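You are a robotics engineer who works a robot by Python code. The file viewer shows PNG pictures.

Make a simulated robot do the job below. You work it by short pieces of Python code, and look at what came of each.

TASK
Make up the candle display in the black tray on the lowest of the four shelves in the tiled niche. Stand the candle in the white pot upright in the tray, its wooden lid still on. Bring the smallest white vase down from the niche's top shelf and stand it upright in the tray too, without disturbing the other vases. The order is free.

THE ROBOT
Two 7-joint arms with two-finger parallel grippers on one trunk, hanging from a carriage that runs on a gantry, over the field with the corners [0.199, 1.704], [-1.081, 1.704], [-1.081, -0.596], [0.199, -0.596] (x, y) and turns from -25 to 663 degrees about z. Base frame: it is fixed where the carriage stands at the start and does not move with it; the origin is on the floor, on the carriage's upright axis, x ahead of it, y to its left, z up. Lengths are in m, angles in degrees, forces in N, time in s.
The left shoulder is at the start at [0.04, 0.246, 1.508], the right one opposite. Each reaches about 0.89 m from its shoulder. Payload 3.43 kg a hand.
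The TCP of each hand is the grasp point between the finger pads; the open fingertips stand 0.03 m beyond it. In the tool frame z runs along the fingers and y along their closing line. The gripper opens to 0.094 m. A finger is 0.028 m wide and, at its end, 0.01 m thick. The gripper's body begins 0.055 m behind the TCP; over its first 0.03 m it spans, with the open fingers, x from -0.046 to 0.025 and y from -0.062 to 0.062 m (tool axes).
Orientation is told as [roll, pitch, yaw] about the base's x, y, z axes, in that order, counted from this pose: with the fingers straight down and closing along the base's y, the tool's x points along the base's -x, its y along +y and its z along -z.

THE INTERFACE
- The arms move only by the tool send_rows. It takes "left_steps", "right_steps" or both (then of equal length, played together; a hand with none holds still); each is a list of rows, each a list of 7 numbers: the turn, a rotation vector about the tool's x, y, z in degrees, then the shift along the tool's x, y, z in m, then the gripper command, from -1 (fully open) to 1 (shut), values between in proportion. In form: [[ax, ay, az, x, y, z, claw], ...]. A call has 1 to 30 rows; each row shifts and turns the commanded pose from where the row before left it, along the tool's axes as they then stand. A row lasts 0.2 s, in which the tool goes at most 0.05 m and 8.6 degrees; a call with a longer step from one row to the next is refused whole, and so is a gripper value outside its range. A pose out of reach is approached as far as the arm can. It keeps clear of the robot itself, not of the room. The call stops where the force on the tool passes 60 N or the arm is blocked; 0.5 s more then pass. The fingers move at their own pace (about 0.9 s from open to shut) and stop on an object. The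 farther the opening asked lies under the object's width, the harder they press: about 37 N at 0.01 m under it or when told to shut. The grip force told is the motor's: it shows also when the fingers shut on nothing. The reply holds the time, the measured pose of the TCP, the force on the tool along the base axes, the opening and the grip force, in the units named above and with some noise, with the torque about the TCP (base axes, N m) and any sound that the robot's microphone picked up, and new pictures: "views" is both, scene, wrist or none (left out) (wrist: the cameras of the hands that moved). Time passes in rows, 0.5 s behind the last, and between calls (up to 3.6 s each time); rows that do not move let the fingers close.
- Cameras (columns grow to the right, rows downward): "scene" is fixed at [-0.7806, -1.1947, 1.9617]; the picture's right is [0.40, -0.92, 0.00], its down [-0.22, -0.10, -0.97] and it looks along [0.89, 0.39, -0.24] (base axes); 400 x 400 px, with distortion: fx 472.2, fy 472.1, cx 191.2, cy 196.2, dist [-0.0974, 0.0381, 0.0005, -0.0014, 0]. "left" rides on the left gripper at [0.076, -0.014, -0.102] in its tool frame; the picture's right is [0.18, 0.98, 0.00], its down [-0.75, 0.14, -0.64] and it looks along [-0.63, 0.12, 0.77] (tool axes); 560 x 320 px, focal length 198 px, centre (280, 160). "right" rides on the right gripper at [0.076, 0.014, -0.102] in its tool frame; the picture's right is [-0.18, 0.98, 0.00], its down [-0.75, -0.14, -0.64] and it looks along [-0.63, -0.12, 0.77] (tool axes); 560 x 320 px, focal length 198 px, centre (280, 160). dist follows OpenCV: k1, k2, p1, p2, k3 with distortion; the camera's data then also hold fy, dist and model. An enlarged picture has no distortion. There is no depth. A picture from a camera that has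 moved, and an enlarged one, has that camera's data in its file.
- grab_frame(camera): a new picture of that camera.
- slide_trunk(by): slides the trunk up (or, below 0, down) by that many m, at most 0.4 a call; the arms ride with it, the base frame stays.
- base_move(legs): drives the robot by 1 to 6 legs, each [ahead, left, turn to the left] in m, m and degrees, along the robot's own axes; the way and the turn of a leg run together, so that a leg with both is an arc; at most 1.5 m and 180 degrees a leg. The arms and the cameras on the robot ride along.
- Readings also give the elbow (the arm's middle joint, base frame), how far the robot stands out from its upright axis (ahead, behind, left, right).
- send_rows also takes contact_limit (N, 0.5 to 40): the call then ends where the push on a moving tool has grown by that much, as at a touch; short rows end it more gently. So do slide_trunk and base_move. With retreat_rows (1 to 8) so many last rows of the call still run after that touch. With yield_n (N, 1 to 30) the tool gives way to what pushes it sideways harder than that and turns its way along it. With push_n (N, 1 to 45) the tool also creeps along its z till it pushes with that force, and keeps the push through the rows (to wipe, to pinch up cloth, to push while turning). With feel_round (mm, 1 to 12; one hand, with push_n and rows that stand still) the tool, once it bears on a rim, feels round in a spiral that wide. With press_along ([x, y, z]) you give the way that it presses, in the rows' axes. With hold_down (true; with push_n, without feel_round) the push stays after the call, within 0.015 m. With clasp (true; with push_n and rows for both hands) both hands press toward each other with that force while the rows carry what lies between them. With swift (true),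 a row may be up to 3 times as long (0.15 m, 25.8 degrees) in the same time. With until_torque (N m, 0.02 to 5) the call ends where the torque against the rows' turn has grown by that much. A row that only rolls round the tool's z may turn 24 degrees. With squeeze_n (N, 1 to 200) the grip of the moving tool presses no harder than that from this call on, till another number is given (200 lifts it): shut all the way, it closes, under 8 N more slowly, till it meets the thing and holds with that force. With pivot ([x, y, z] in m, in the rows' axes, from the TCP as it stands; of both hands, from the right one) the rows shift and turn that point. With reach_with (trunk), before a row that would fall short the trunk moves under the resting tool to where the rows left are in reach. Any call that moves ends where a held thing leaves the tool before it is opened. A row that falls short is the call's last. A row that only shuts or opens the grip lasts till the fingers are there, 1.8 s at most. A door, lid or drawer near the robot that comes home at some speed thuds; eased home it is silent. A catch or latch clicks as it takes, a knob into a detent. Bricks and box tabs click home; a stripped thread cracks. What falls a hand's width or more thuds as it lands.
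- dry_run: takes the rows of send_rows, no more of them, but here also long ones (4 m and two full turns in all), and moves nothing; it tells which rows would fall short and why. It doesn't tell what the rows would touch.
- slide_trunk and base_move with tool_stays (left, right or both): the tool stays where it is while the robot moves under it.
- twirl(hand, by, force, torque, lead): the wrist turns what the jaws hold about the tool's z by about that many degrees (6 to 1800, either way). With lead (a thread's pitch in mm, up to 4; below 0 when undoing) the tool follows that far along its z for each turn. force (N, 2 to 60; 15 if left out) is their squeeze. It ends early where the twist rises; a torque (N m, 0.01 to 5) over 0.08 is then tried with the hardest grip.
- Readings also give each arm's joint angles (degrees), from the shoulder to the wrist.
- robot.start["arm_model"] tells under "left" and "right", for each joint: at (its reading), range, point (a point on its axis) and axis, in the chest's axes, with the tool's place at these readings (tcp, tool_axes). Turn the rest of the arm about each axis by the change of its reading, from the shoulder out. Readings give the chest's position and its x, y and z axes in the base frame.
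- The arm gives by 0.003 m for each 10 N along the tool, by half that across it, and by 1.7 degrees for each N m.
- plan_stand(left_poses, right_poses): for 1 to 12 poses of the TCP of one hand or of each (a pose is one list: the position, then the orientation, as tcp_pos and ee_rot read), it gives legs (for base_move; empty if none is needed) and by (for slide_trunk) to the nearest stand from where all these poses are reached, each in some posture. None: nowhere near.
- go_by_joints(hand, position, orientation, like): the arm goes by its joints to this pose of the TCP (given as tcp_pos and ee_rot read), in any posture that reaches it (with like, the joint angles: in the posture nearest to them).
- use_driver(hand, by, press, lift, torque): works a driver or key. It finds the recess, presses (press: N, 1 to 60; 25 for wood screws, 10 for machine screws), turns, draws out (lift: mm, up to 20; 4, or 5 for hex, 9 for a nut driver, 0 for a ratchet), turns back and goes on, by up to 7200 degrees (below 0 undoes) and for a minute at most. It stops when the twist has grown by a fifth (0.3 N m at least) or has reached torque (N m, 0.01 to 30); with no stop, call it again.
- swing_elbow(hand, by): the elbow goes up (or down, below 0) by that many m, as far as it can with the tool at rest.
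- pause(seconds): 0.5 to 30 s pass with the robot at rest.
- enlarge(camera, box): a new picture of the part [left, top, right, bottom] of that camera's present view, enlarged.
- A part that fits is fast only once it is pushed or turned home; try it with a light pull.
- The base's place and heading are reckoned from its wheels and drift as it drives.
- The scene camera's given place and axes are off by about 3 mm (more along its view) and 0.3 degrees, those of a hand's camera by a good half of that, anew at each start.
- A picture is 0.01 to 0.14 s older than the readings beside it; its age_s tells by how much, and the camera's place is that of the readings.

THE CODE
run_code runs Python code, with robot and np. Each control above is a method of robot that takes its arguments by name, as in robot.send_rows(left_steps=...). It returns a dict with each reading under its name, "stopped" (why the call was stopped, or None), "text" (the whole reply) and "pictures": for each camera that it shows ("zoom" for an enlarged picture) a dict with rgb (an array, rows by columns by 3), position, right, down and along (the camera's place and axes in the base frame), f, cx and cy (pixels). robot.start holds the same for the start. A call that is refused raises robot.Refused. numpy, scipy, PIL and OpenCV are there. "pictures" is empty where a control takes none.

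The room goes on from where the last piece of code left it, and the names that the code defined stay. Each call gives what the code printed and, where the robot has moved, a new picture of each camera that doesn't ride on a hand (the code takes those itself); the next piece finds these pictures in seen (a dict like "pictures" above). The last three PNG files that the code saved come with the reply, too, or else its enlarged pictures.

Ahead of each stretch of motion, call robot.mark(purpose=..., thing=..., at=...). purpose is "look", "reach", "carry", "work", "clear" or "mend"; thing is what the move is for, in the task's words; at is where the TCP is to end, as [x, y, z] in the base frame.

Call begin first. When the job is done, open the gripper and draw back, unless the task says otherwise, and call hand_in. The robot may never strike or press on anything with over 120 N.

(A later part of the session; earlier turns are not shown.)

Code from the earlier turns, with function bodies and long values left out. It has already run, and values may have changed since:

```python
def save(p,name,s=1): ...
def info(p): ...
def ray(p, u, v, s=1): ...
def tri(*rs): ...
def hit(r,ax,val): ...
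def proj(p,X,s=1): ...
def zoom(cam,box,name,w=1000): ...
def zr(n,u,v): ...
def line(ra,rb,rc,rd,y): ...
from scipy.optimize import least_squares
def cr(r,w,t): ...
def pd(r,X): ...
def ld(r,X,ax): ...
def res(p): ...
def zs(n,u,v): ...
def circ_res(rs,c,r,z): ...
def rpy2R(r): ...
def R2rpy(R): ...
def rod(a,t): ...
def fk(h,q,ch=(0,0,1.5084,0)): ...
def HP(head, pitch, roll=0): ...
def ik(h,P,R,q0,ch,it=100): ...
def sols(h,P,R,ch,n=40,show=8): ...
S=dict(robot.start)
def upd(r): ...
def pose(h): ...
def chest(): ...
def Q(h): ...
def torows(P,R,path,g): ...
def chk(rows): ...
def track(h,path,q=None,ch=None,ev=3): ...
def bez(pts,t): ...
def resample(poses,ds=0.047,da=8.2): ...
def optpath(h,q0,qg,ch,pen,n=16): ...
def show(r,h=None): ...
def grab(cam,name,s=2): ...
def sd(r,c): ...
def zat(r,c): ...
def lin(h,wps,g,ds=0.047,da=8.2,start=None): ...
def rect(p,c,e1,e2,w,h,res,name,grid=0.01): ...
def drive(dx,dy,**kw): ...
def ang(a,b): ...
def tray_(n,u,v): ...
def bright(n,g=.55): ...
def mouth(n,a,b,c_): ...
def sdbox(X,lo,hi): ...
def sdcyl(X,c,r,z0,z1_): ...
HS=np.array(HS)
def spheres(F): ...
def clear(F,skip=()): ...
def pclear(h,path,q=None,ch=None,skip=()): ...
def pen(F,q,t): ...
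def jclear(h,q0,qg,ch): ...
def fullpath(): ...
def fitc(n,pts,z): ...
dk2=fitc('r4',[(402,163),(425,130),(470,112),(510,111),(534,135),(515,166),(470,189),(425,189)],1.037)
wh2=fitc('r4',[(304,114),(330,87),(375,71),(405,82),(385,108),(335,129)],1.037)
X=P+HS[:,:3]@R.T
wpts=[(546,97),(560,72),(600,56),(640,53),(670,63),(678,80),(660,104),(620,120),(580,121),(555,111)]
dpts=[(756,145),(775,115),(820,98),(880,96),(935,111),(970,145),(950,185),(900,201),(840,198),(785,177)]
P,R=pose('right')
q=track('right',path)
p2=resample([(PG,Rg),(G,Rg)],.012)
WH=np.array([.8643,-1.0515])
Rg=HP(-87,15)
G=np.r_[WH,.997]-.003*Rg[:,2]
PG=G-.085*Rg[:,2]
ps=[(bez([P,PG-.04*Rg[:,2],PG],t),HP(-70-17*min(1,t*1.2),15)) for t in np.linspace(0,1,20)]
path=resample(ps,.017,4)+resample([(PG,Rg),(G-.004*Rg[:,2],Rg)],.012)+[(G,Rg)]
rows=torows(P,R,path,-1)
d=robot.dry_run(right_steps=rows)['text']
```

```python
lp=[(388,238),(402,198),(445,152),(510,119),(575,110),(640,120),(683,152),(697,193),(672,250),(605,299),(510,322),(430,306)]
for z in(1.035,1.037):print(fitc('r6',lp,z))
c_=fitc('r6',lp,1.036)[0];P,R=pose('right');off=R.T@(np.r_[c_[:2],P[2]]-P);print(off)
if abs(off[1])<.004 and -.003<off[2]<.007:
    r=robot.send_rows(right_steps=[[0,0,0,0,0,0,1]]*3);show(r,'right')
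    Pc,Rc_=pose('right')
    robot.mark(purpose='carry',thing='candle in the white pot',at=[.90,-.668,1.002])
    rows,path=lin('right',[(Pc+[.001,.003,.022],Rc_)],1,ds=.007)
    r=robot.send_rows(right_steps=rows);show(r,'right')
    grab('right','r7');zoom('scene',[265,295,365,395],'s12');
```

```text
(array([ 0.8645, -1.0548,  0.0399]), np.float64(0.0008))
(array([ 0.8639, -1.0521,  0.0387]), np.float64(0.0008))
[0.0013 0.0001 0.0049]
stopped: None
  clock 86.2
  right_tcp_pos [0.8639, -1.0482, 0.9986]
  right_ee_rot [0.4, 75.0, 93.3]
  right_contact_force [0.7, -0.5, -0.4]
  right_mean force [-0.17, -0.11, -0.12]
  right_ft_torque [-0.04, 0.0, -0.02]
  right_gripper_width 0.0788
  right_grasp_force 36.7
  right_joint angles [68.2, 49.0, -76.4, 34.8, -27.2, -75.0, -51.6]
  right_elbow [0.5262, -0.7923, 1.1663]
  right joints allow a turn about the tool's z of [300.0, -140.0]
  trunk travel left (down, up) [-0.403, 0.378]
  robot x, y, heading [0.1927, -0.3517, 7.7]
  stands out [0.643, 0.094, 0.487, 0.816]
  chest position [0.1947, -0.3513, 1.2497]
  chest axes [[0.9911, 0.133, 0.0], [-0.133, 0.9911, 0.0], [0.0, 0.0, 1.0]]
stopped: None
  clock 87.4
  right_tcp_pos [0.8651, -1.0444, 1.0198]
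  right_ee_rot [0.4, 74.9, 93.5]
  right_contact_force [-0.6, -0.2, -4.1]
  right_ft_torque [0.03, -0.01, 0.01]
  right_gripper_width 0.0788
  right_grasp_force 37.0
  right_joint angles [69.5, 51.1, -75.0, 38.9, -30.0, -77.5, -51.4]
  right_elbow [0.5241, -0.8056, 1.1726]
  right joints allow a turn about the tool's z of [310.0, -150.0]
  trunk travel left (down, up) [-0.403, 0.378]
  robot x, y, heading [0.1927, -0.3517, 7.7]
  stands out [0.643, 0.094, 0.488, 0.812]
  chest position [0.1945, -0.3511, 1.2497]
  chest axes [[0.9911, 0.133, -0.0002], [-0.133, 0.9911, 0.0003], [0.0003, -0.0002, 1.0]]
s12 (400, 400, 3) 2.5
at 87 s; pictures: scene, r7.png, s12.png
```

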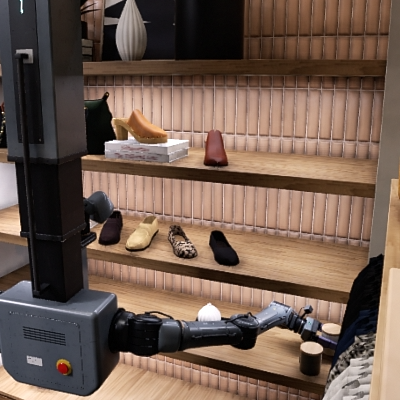

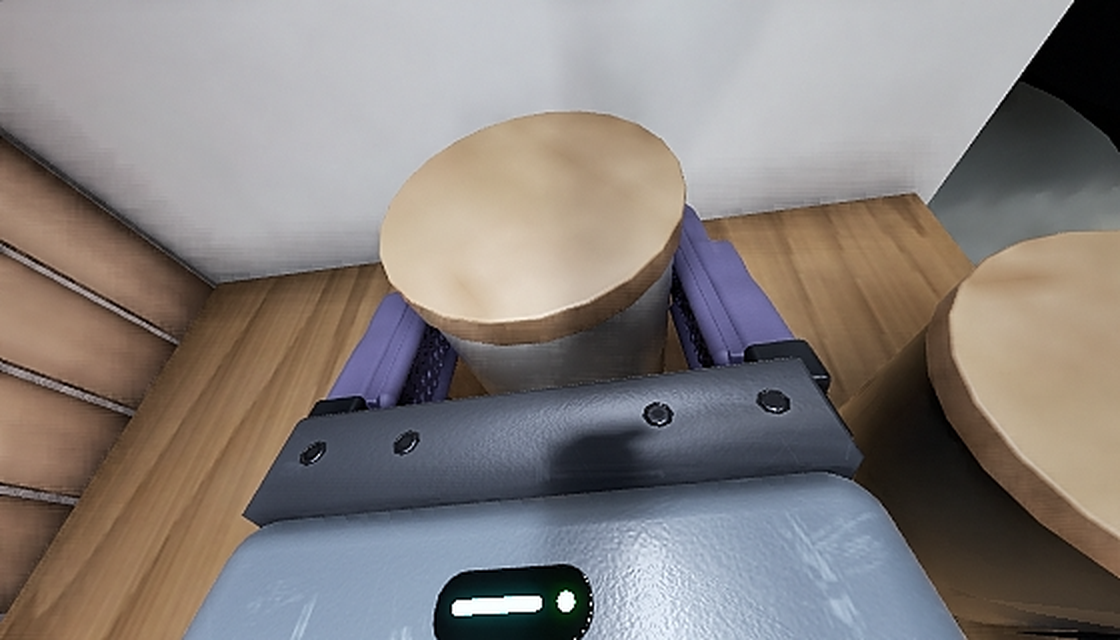

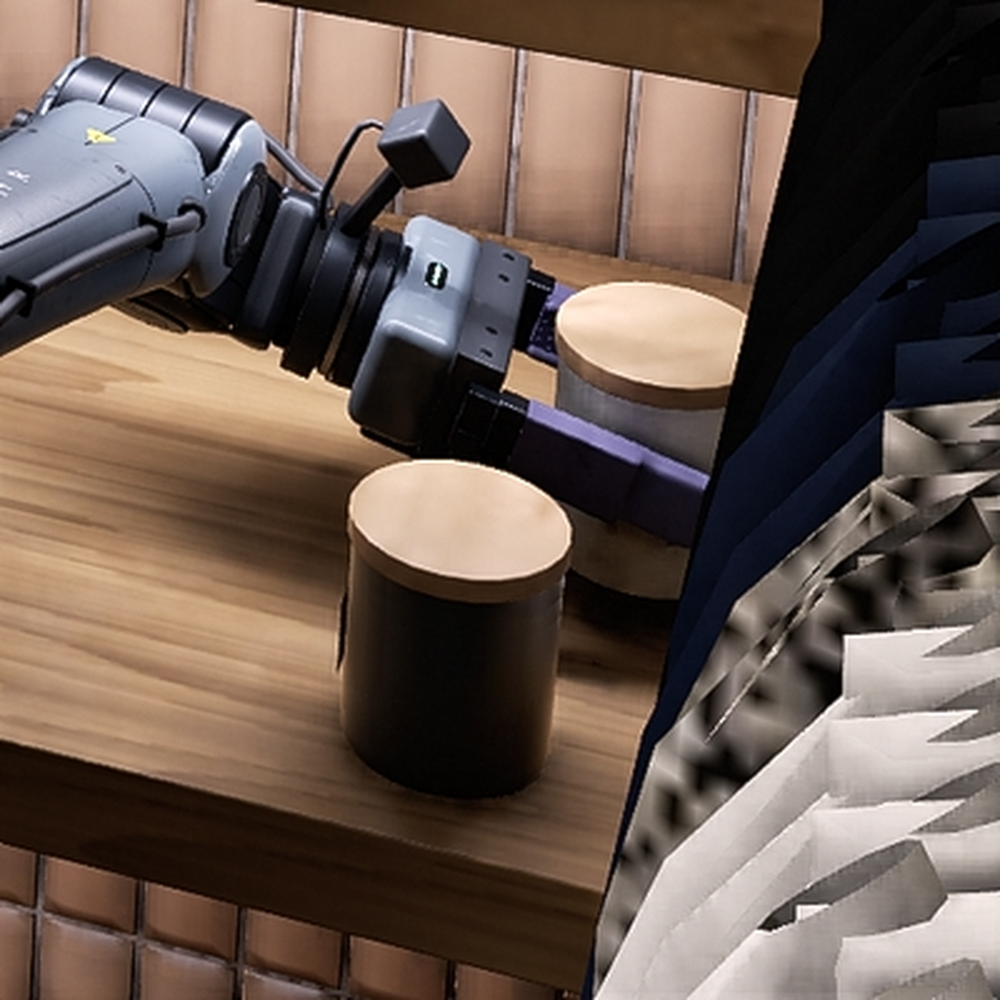

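```python
P,R=pose('right');T=np.array([.902,-.675,1.032])
def hs(t):
    s=np.clip((t-.08)/.85,0,1);return -87+93*(.5*s+.5*s*s*(3-2*s))
ps=[(bez([P,[.865,-.90,1.045],[.90,-.78,1.04],T],t),HP(hs(t),15)) for t in np.linspace(0,1,60)];ps[0]=(P,R)
path=resample(ps,.02,5);q=track('right',path);pclear('right',path,skip=('white',))
print([round(clear(fk('right',ik('right',p_,r_,Q('right'),chest())[0],chest()))['dark'],3) for p_,r_ in path[:10]])
rows=torows(P,R,path,1);chk(rows);d=robot.dry_run(right_steps=rows)['text'];print(d)
```

```text
0 [ 0.865 -1.025  1.023] [ 69.  51. -73.  43. -33. -81. -50.] 0.0 el [ 0.52  -0.804  1.174] j5 [ 0.797 -0.846  1.124]
3 [ 0.868 -0.968  1.031] [ 65.  56. -67.  60. -40. -87. -45.] 0.0 el [ 0.5   -0.824  1.169] j5 [ 0.782 -0.807  1.134]
6 [ 0.873 -0.914  1.036] [ 66.  62. -73.  76. -40. -83. -44.] 0.0 el [ 0.478 -0.848  1.181] j5 [ 0.75  -0.775  1.141]
9 [ 0.879 -0.871  1.038] [ 76.  67. -91.  88. -29. -75. -49.] 0.0 el [ 0.46  -0.867  1.211] j5 [ 0.715 -0.76   1.14 ]
12 [ 0.885 -0.831  1.038] [  88.   71. -110.   96.   -9.  -65.  -62.] 0.0 el [ 0.445 -0.879  1.235] j5 [ 0.681 -0.761  1.128]
15 [ 0.891 -0.792  1.038] [  93.   73. -119.  100.    5.  -53.  -75.] 0.0 el [ 0.434 -0.886  1.241] j5 [ 0.66  -0.766  1.115]
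18 [ 0.896 -0.749  1.037] [  94.   74. -121.  100.   11.  -40.  -82.] 0.0 el [ 0.43  -0.888  1.241] j5 [ 0.652 -0.77   1.108]
21 [ 0.901 -0.694  1.033] [  94.   71. -122.  100.   14.  -29.  -86.] 0.0 el [ 0.442 -0.882  1.241] j5 [ 0.658 -0.758  1.103]
22 [ 0.902 -0.675  1.032] [  93.   69. -122.  101.   14.  -32.  -86.] 0.0 el [ 0.451 -0.875  1.241] j5 [ 0.661 -0.741  1.102]
right {'s1': (0.047, 0), 's2': (0.052, 9), 'wall': (0.094, 0), 'dark': (0.024, 0), 'vase': (0.02, 22), 'tray': (0.038, 22)}
[0.024, 0.027, 0.028, 0.032, 0.04, 0.047, 0.056, 0.066, 0.077, 0.088]
23 rows; max turn 4.86 max shift 0.0194
every row is in reach
at 87 s; pictures: scene
```

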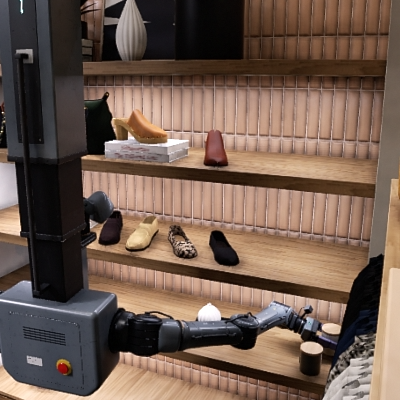

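```python
robot.mark(purpose='carry',thing='candle in the white pot',at=[.902,-.672,1.002])
r=robot.send_rows(right_steps=rows);show(r,'right')
grab('right','r8');zoom('scene',[180,275,280,375],'s13')
p=robot.grab_frame(camera='left')['pictures']['left'];u=proj(p,[.9,-.62,1.0]);zoom('left',[int(u[0]-65),int(max(0,u[1]-38)),int(u[0]+65),int(u[1]+38)],'l23');
```

```text
stopped: None
  clock 92.5
  right_tcp_pos [0.9025, -0.6765, 1.0314]
  right_ee_rot [-0.4, 75.0, -174.4]
  right_contact_force [-0.6, 0.4, -5.2]
  right_ft_torque [0.02, 0.03, 0.02]
  right_gripper_width 0.0788
  right_grasp_force 36.7
  right_joint angles [90.5, 69.7, -119.2, 100.5, 13.8, -31.3, -86.5]
  right_elbow [0.4478, -0.8788, 1.2377]
  right joints allow a turn about the tool's z of [270.0, -90.0]
  trunk travel left (down, up) [-0.403, 0.378]
  robot x, y, heading [0.1927, -0.3517, 7.7]
  stands out [0.691, 0.094, 0.487, 0.629]
  chest position [0.1947, -0.3518, 1.252]
  chest axes [[0.9911, 0.133, -0.0003], [-0.133, 0.9911, 0.0002], [0.0004, -0.0002, 1.0]]
s13 (400, 400, 3) 2.5
l23 (320, 560, 3) 1.7857142857142858
at 92 s; pictures: scene, r8.png, s13.png, l23.png
```

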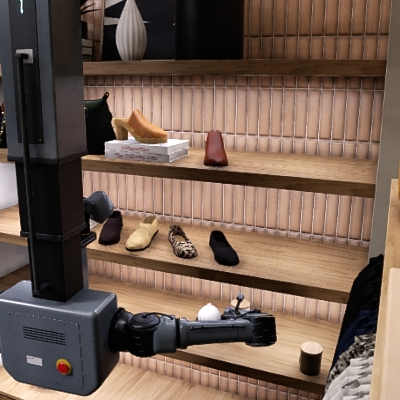

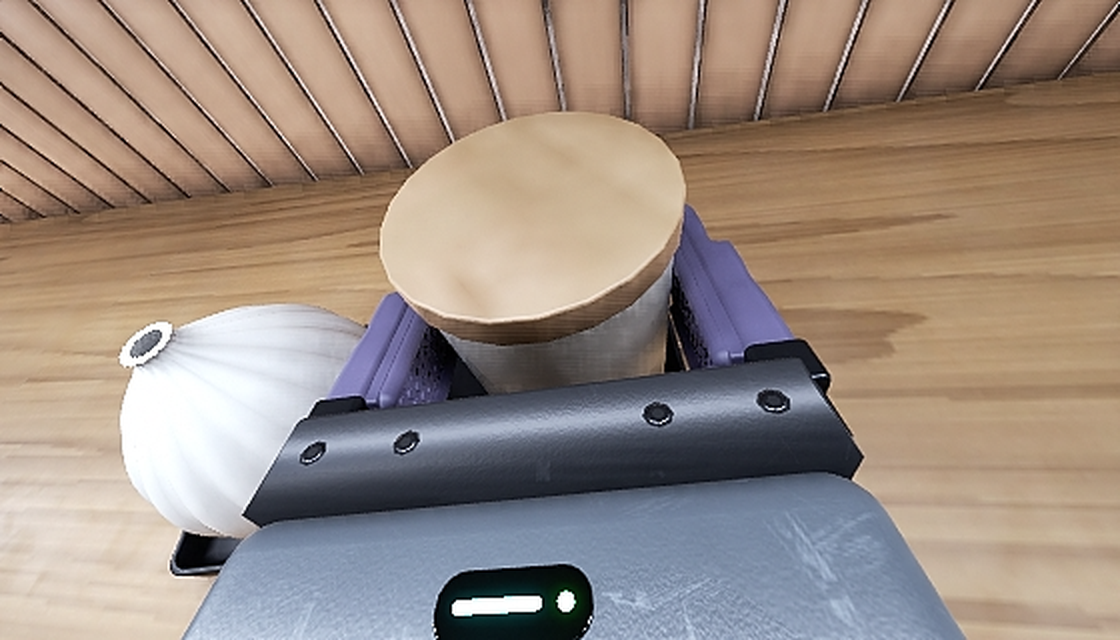

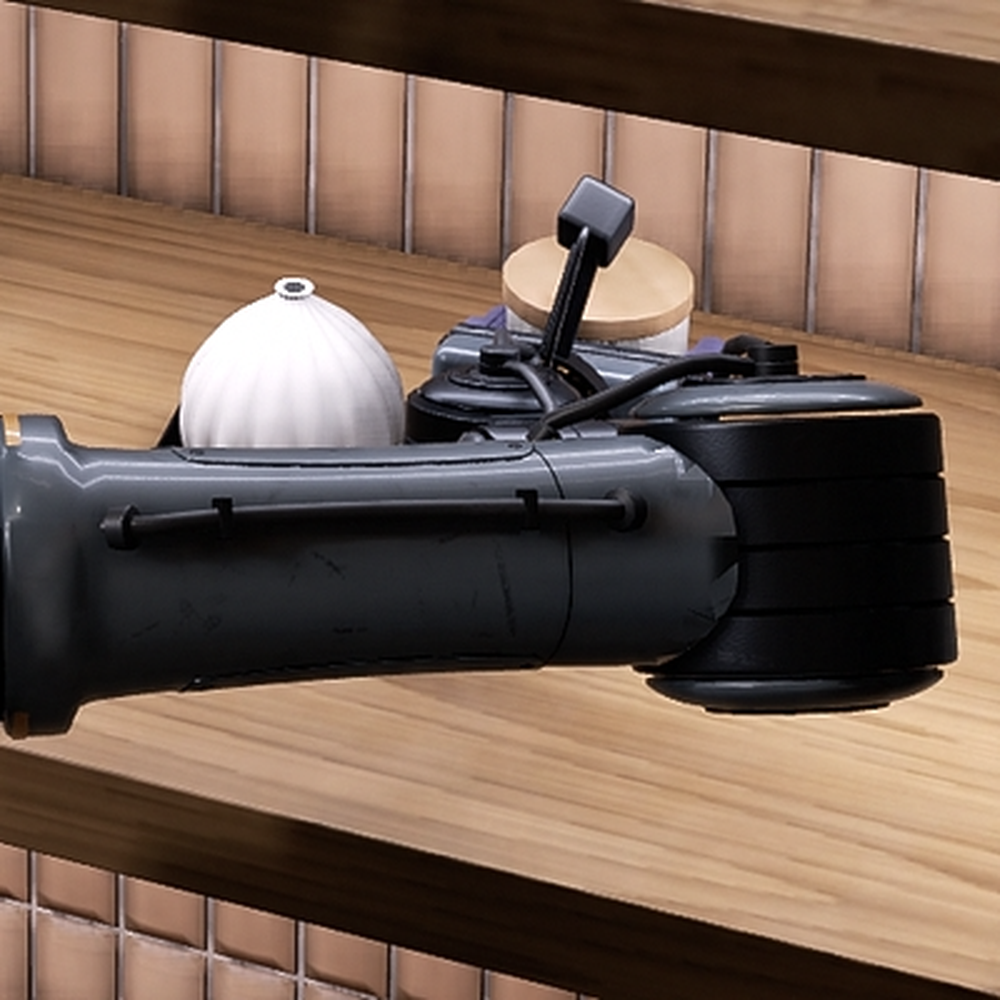

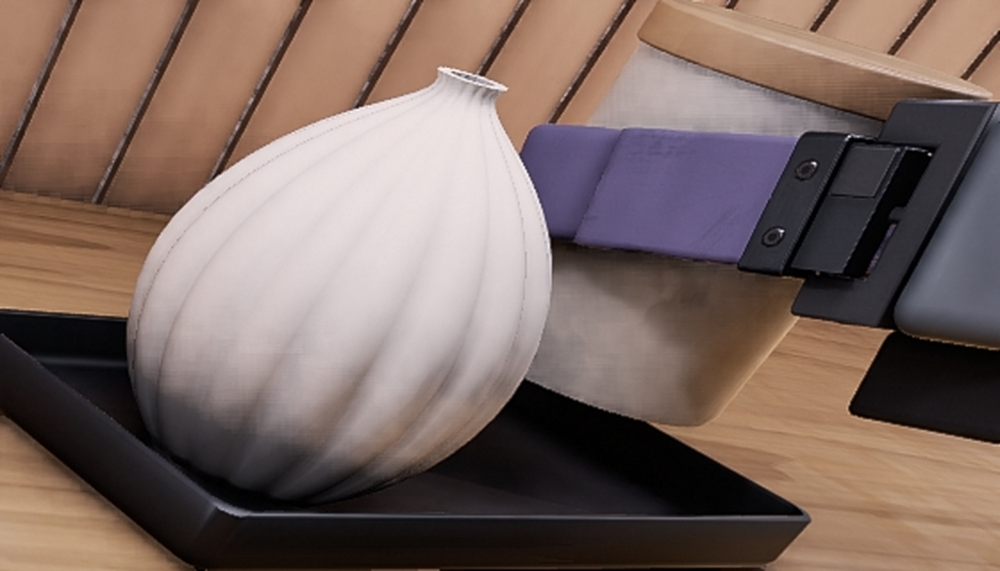

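```python
FL=hit(zr('r8',169,574),2,.963);print('FL',FL,tri(zr('r8',171,572),zr('l23',226,511)),'FR',hit(zr('l23',812,517),2,.963),'right rim',hit(zr('r8',687,366),2,.963),'vase',tri(zr('r8',147,345),zr('l23',473,78)))
P,R=pose('right')
cc=fitc('r8',[(380,243),(394,201),(437,155),(502,121),(567,111),(630,119),(672,152),(686,193),(660,255),(596,300),(502,323),(425,309)],1.036+P[2]-.9986)[0];print('candle',cc)
uu=np.array([-.139,.990]);nn=np.array([.990,.139]);print('along',(FL[:2]-cc[:2])@uu,'deep',(cc[:2]-FL[:2])@nn)
tgt=FL[:2]-.182*uu+.057*nn;dl=tgt-cc[:2];print(dl)
if np.linalg.norm(dl)<.010:
    A_=np.r_[P[:2]+dl,1.012];robot.mark(purpose='carry',thing='candle in the white pot',at=[A_[0],A_[1],1.002])
    rows,path=lin('right',[(A_,HP(6,15))],1,ds=.005)
    rows2,_=lin('right',[(A_-[0,0,.018],HP(6,15))],1,ds=.0018,start=path[-1])
    r=robot.send_rows(right_steps=rows+rows2,contact_limit=5);show(r,'right')
    zoom('left',[int(u[0]-75),int(max(0,u[1]-38)),int(u[0]+65),int(u[1]+44)],'l24');grab('right','r9')
```

```text
FL [ 0.8206 -0.4965  0.963 ] (array([ 0.8216, -0.4956,  0.9621]), [0.0003, 0.0003]) FR [ 0.8513 -0.7257  0.963 ] right rim [ 0.9118 -0.7214  0.963 ] vase (array([ 0.8802, -0.5488,  1.0506]), [0.0001, 0.0001])
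candle [ 0.9076 -0.673   0.0396]
along 0.18691074172163386 deep 0.061550177128060365
[-0.0052  0.0043]
stopped: stopped in row 14 (right hand): the force on the tool changed by as much as was asked; the commanded pose now lies on the row's line, as far along as the tool got
  clock 95.7
  right_tcp_pos [0.8973, -0.6717, 1.0023]
  right_ee_rot [0.4, 75.1, -173.9]
  right_contact_force [-0.7, 0.6, -2.7]
  right_ft_torque [-0.01, -0.05, 0.02]
  right_gripper_width 0.0788
  right_grasp_force 35.8
  right_joint angles [88.7, 67.4, -122.9, 99.1, 19.6, -32.2, -87.3]
  right_elbow [0.459, -0.8698, 1.2284]
  right joints allow a turn about the tool's z of [270.0, -90.0]
  trunk travel left (down, up) [-0.403, 0.378]
  robot x, y, heading [0.1927, -0.3517, 7.7]
  stands out [0.687, 0.094, 0.487, 0.625]
  chest position [0.1947, -0.3519, 1.2505]
  chest axes [[0.9911, 0.133, -0.0002], [-0.133, 0.9911, 0.0001], [0.0002, -0.0001, 1.0]]
  stopped in row 14 (right hand) the force on the tool changed by as much as was asked; the commanded pose now lies on the row's line, as far along as the tool got
l24 (320, 560, 3) 1.7857142857142858
at 96 s; pictures: scene, l24.png, r9.png
```

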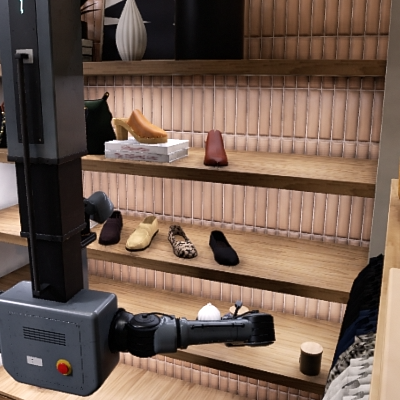

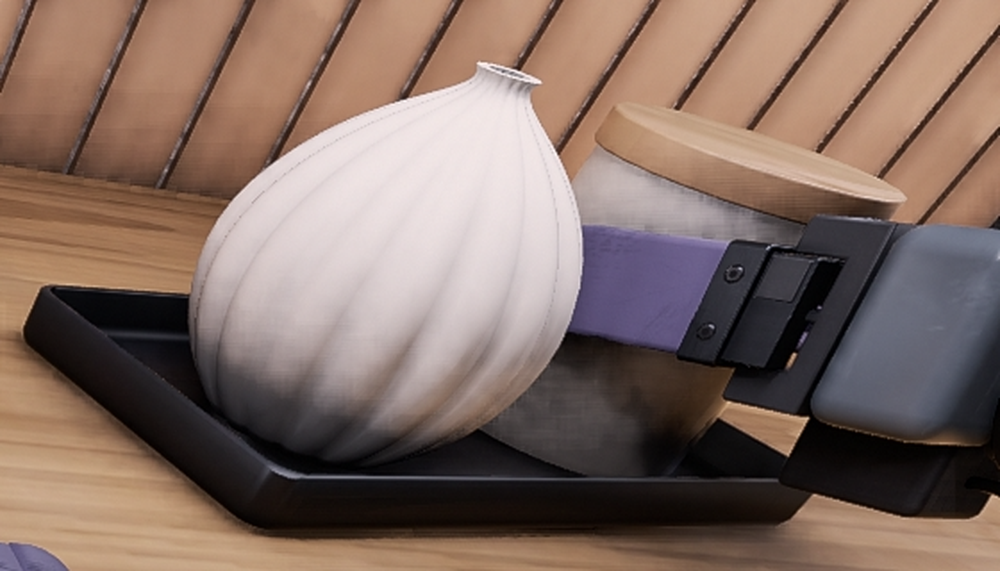

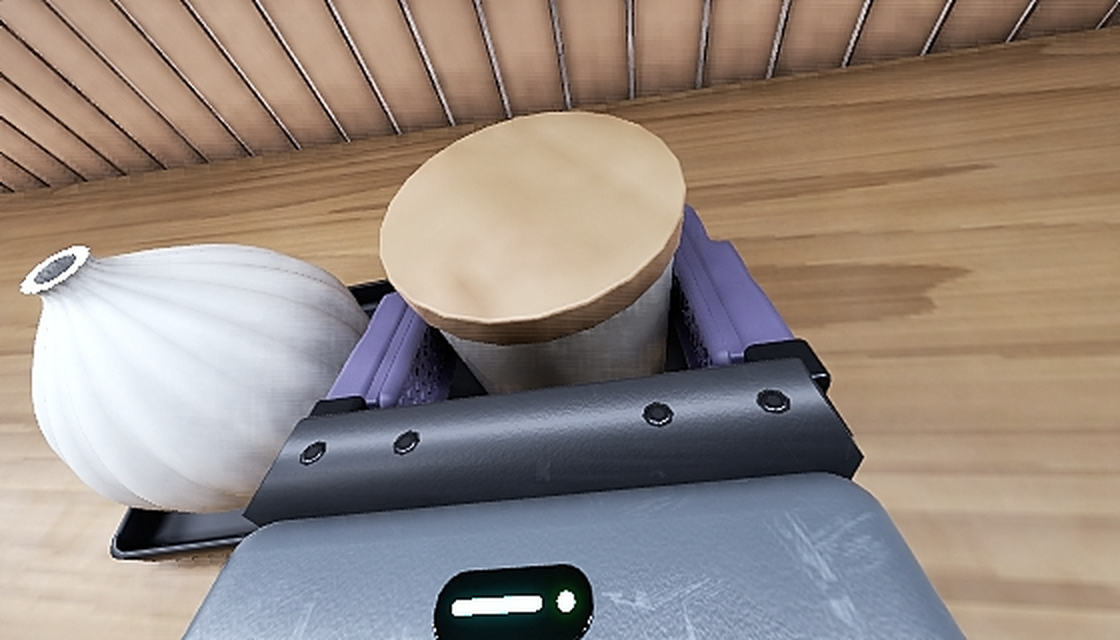

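```python
robot.mark(purpose='clear',thing='candle in the white pot',at=[.58,-.68,1.03])
rows=[[0,0,0,-.0008,0,0,1]]+[[0,0,0,0,0,0,-1]]*4+[[0,0,0,0,0,-s_,-1] for s_ in(.005,.01,.014,.018,.022,.022,.015)]
r=robot.send_rows(right_steps=rows);show(r,'right')
grab('right','r10')
if r['stopped'] is None and S['right_gripper_width']>.092:
    r=drive(-.215,0);show(r)
zoom('scene',[175,280,265,370],'s14');zoom('right',[190,0,370,110],'r11');
```

```text
stopped: None
  clock 99.0
  right_tcp_pos [0.7953, -0.6815, 1.0283]
  right_ee_rot [0.5, 75.1, -173.7]
  right_contact_force [0.5, -0.3, -0.4]
  right_ft_torque [-0.02, 0.01, -0.01]
  right_gripper_width 0.0939
  right_grasp_force 0.2
  right_joint angles [88.6, 84.4, -122.6, 120.3, 23.4, -35.5, -100.0]
  right_elbow [0.3689, -0.9138, 1.2305]
  right joints allow a turn about the tool's z of [270.0, -70.0]
  trunk travel left (down, up) [-0.403, 0.378]
  robot x, y, heading [0.1927, -0.3517, 7.7]
  stands out [0.585, 0.094, 0.487, 0.653]
  chest position [0.1949, -0.3519, 1.2506]
  chest axes [[0.9911, 0.1331, 0.0], [-0.1331, 0.9911, 0.0], [0.0, 0.0, 1.0]]
stopped: None
  clock 100.9
  left_tcp_pos [0.4232, -0.2441, 1.0209]
  left_ee_rot [4.2, 87.8, 173.5]
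  left_contact_force [0.1, 0.5, -0.1]
  left_ft_torque [0.0, -0.03, 0.01]
  left_gripper_width 0.0939
  left_grasp_force 0.1
  left_joint angles [38.2, 35.9, -95.8, 127.8, 73.3, -35.5, -169.2]
  left_elbow [0.1425, 0.0928, 1.019]
  right_tcp_pos [0.5817, -0.6814, 1.0288]
  right_ee_rot [0.4, 75.1, -173.7]
  right_contact_force [0.1, -0.3, 0.1]
  right_ft_torque [0.0, -0.06, -0.01]
  right_gripper_width 0.0939
  right_grasp_force 0.0
  right_joint angles [88.6, 84.3, -122.6, 120.2, 23.4, -35.5, -99.9]
  right_elbow [0.1558, -0.9185, 1.2314]
  trunk travel left (down, up) [-0.403, 0.378]
  robot x, y, heading [-0.0171, -0.3543, 7.9]
  stands out [0.584, 0.094, 0.487, 0.653]
  chest position [-0.0177, -0.3508, 1.249]
  chest axes [[0.9911, 0.1329, -0.0005], [-0.1329, 0.9911, 0.0], [0.0005, 0.0, 1.0]]
s14 (400, 400, 3) 2.5
r11 (320, 560, 3) 1.7857142857142858
at 101 s; pictures: scene, r10.png, s14.png, r11.png
```

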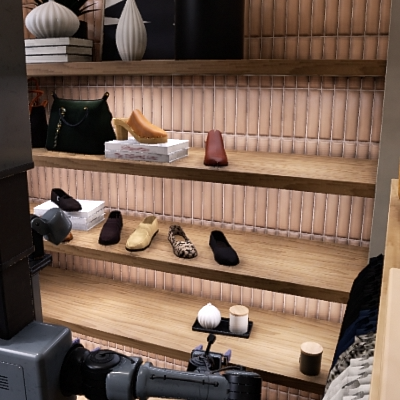

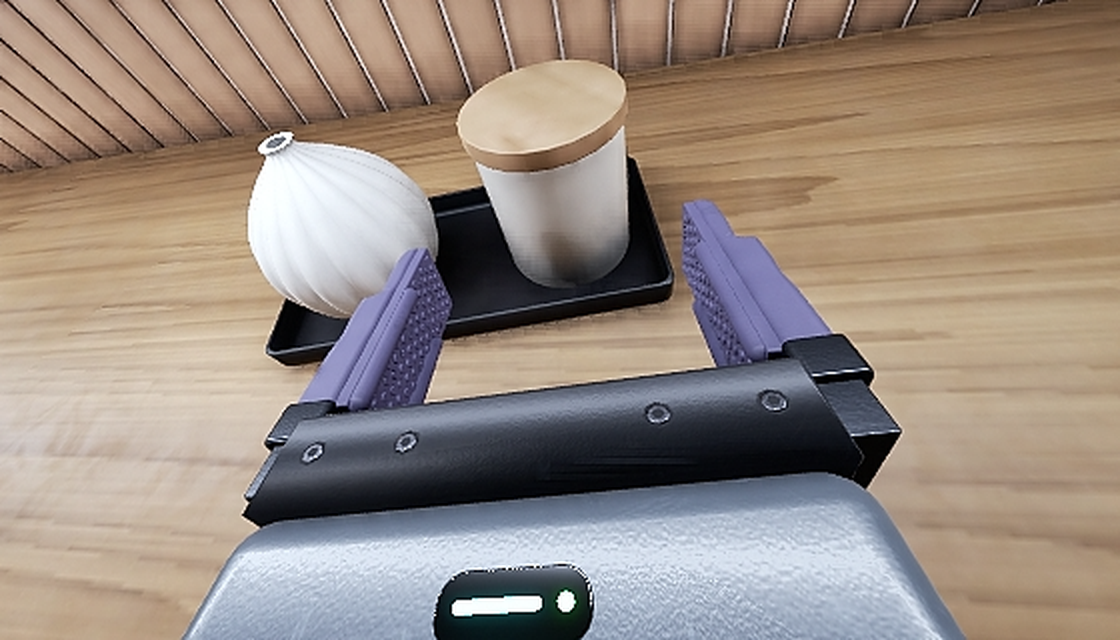

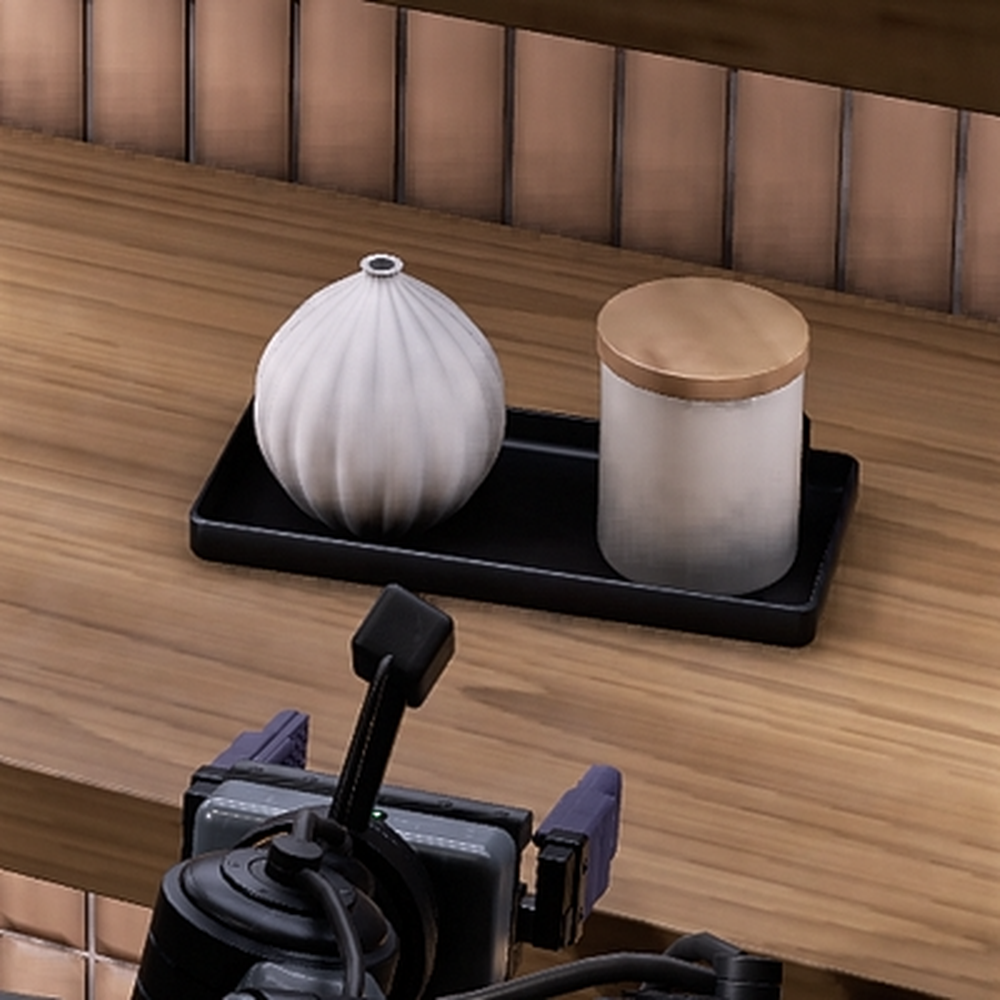

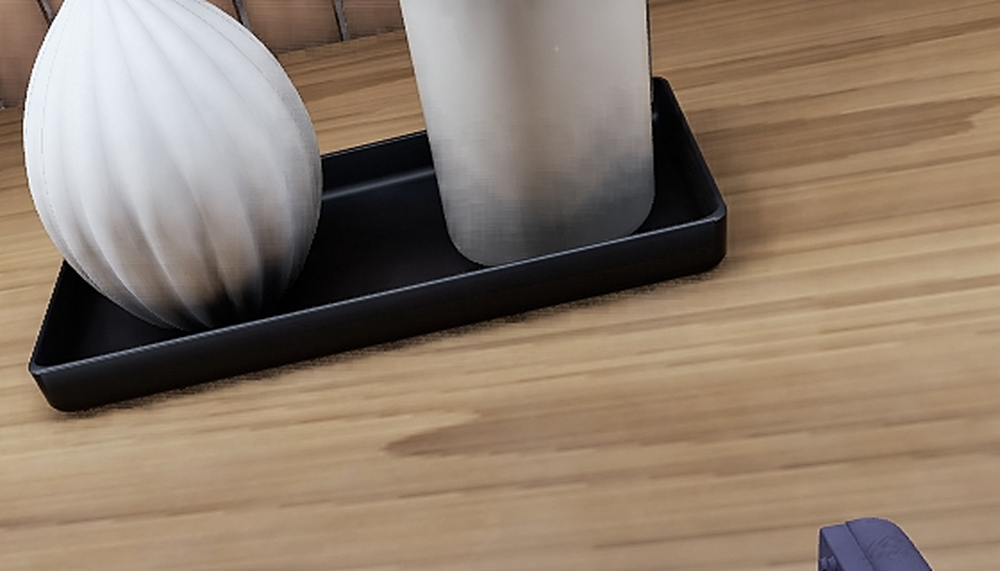

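Request:
hand_in()

```text
Handed in.
```

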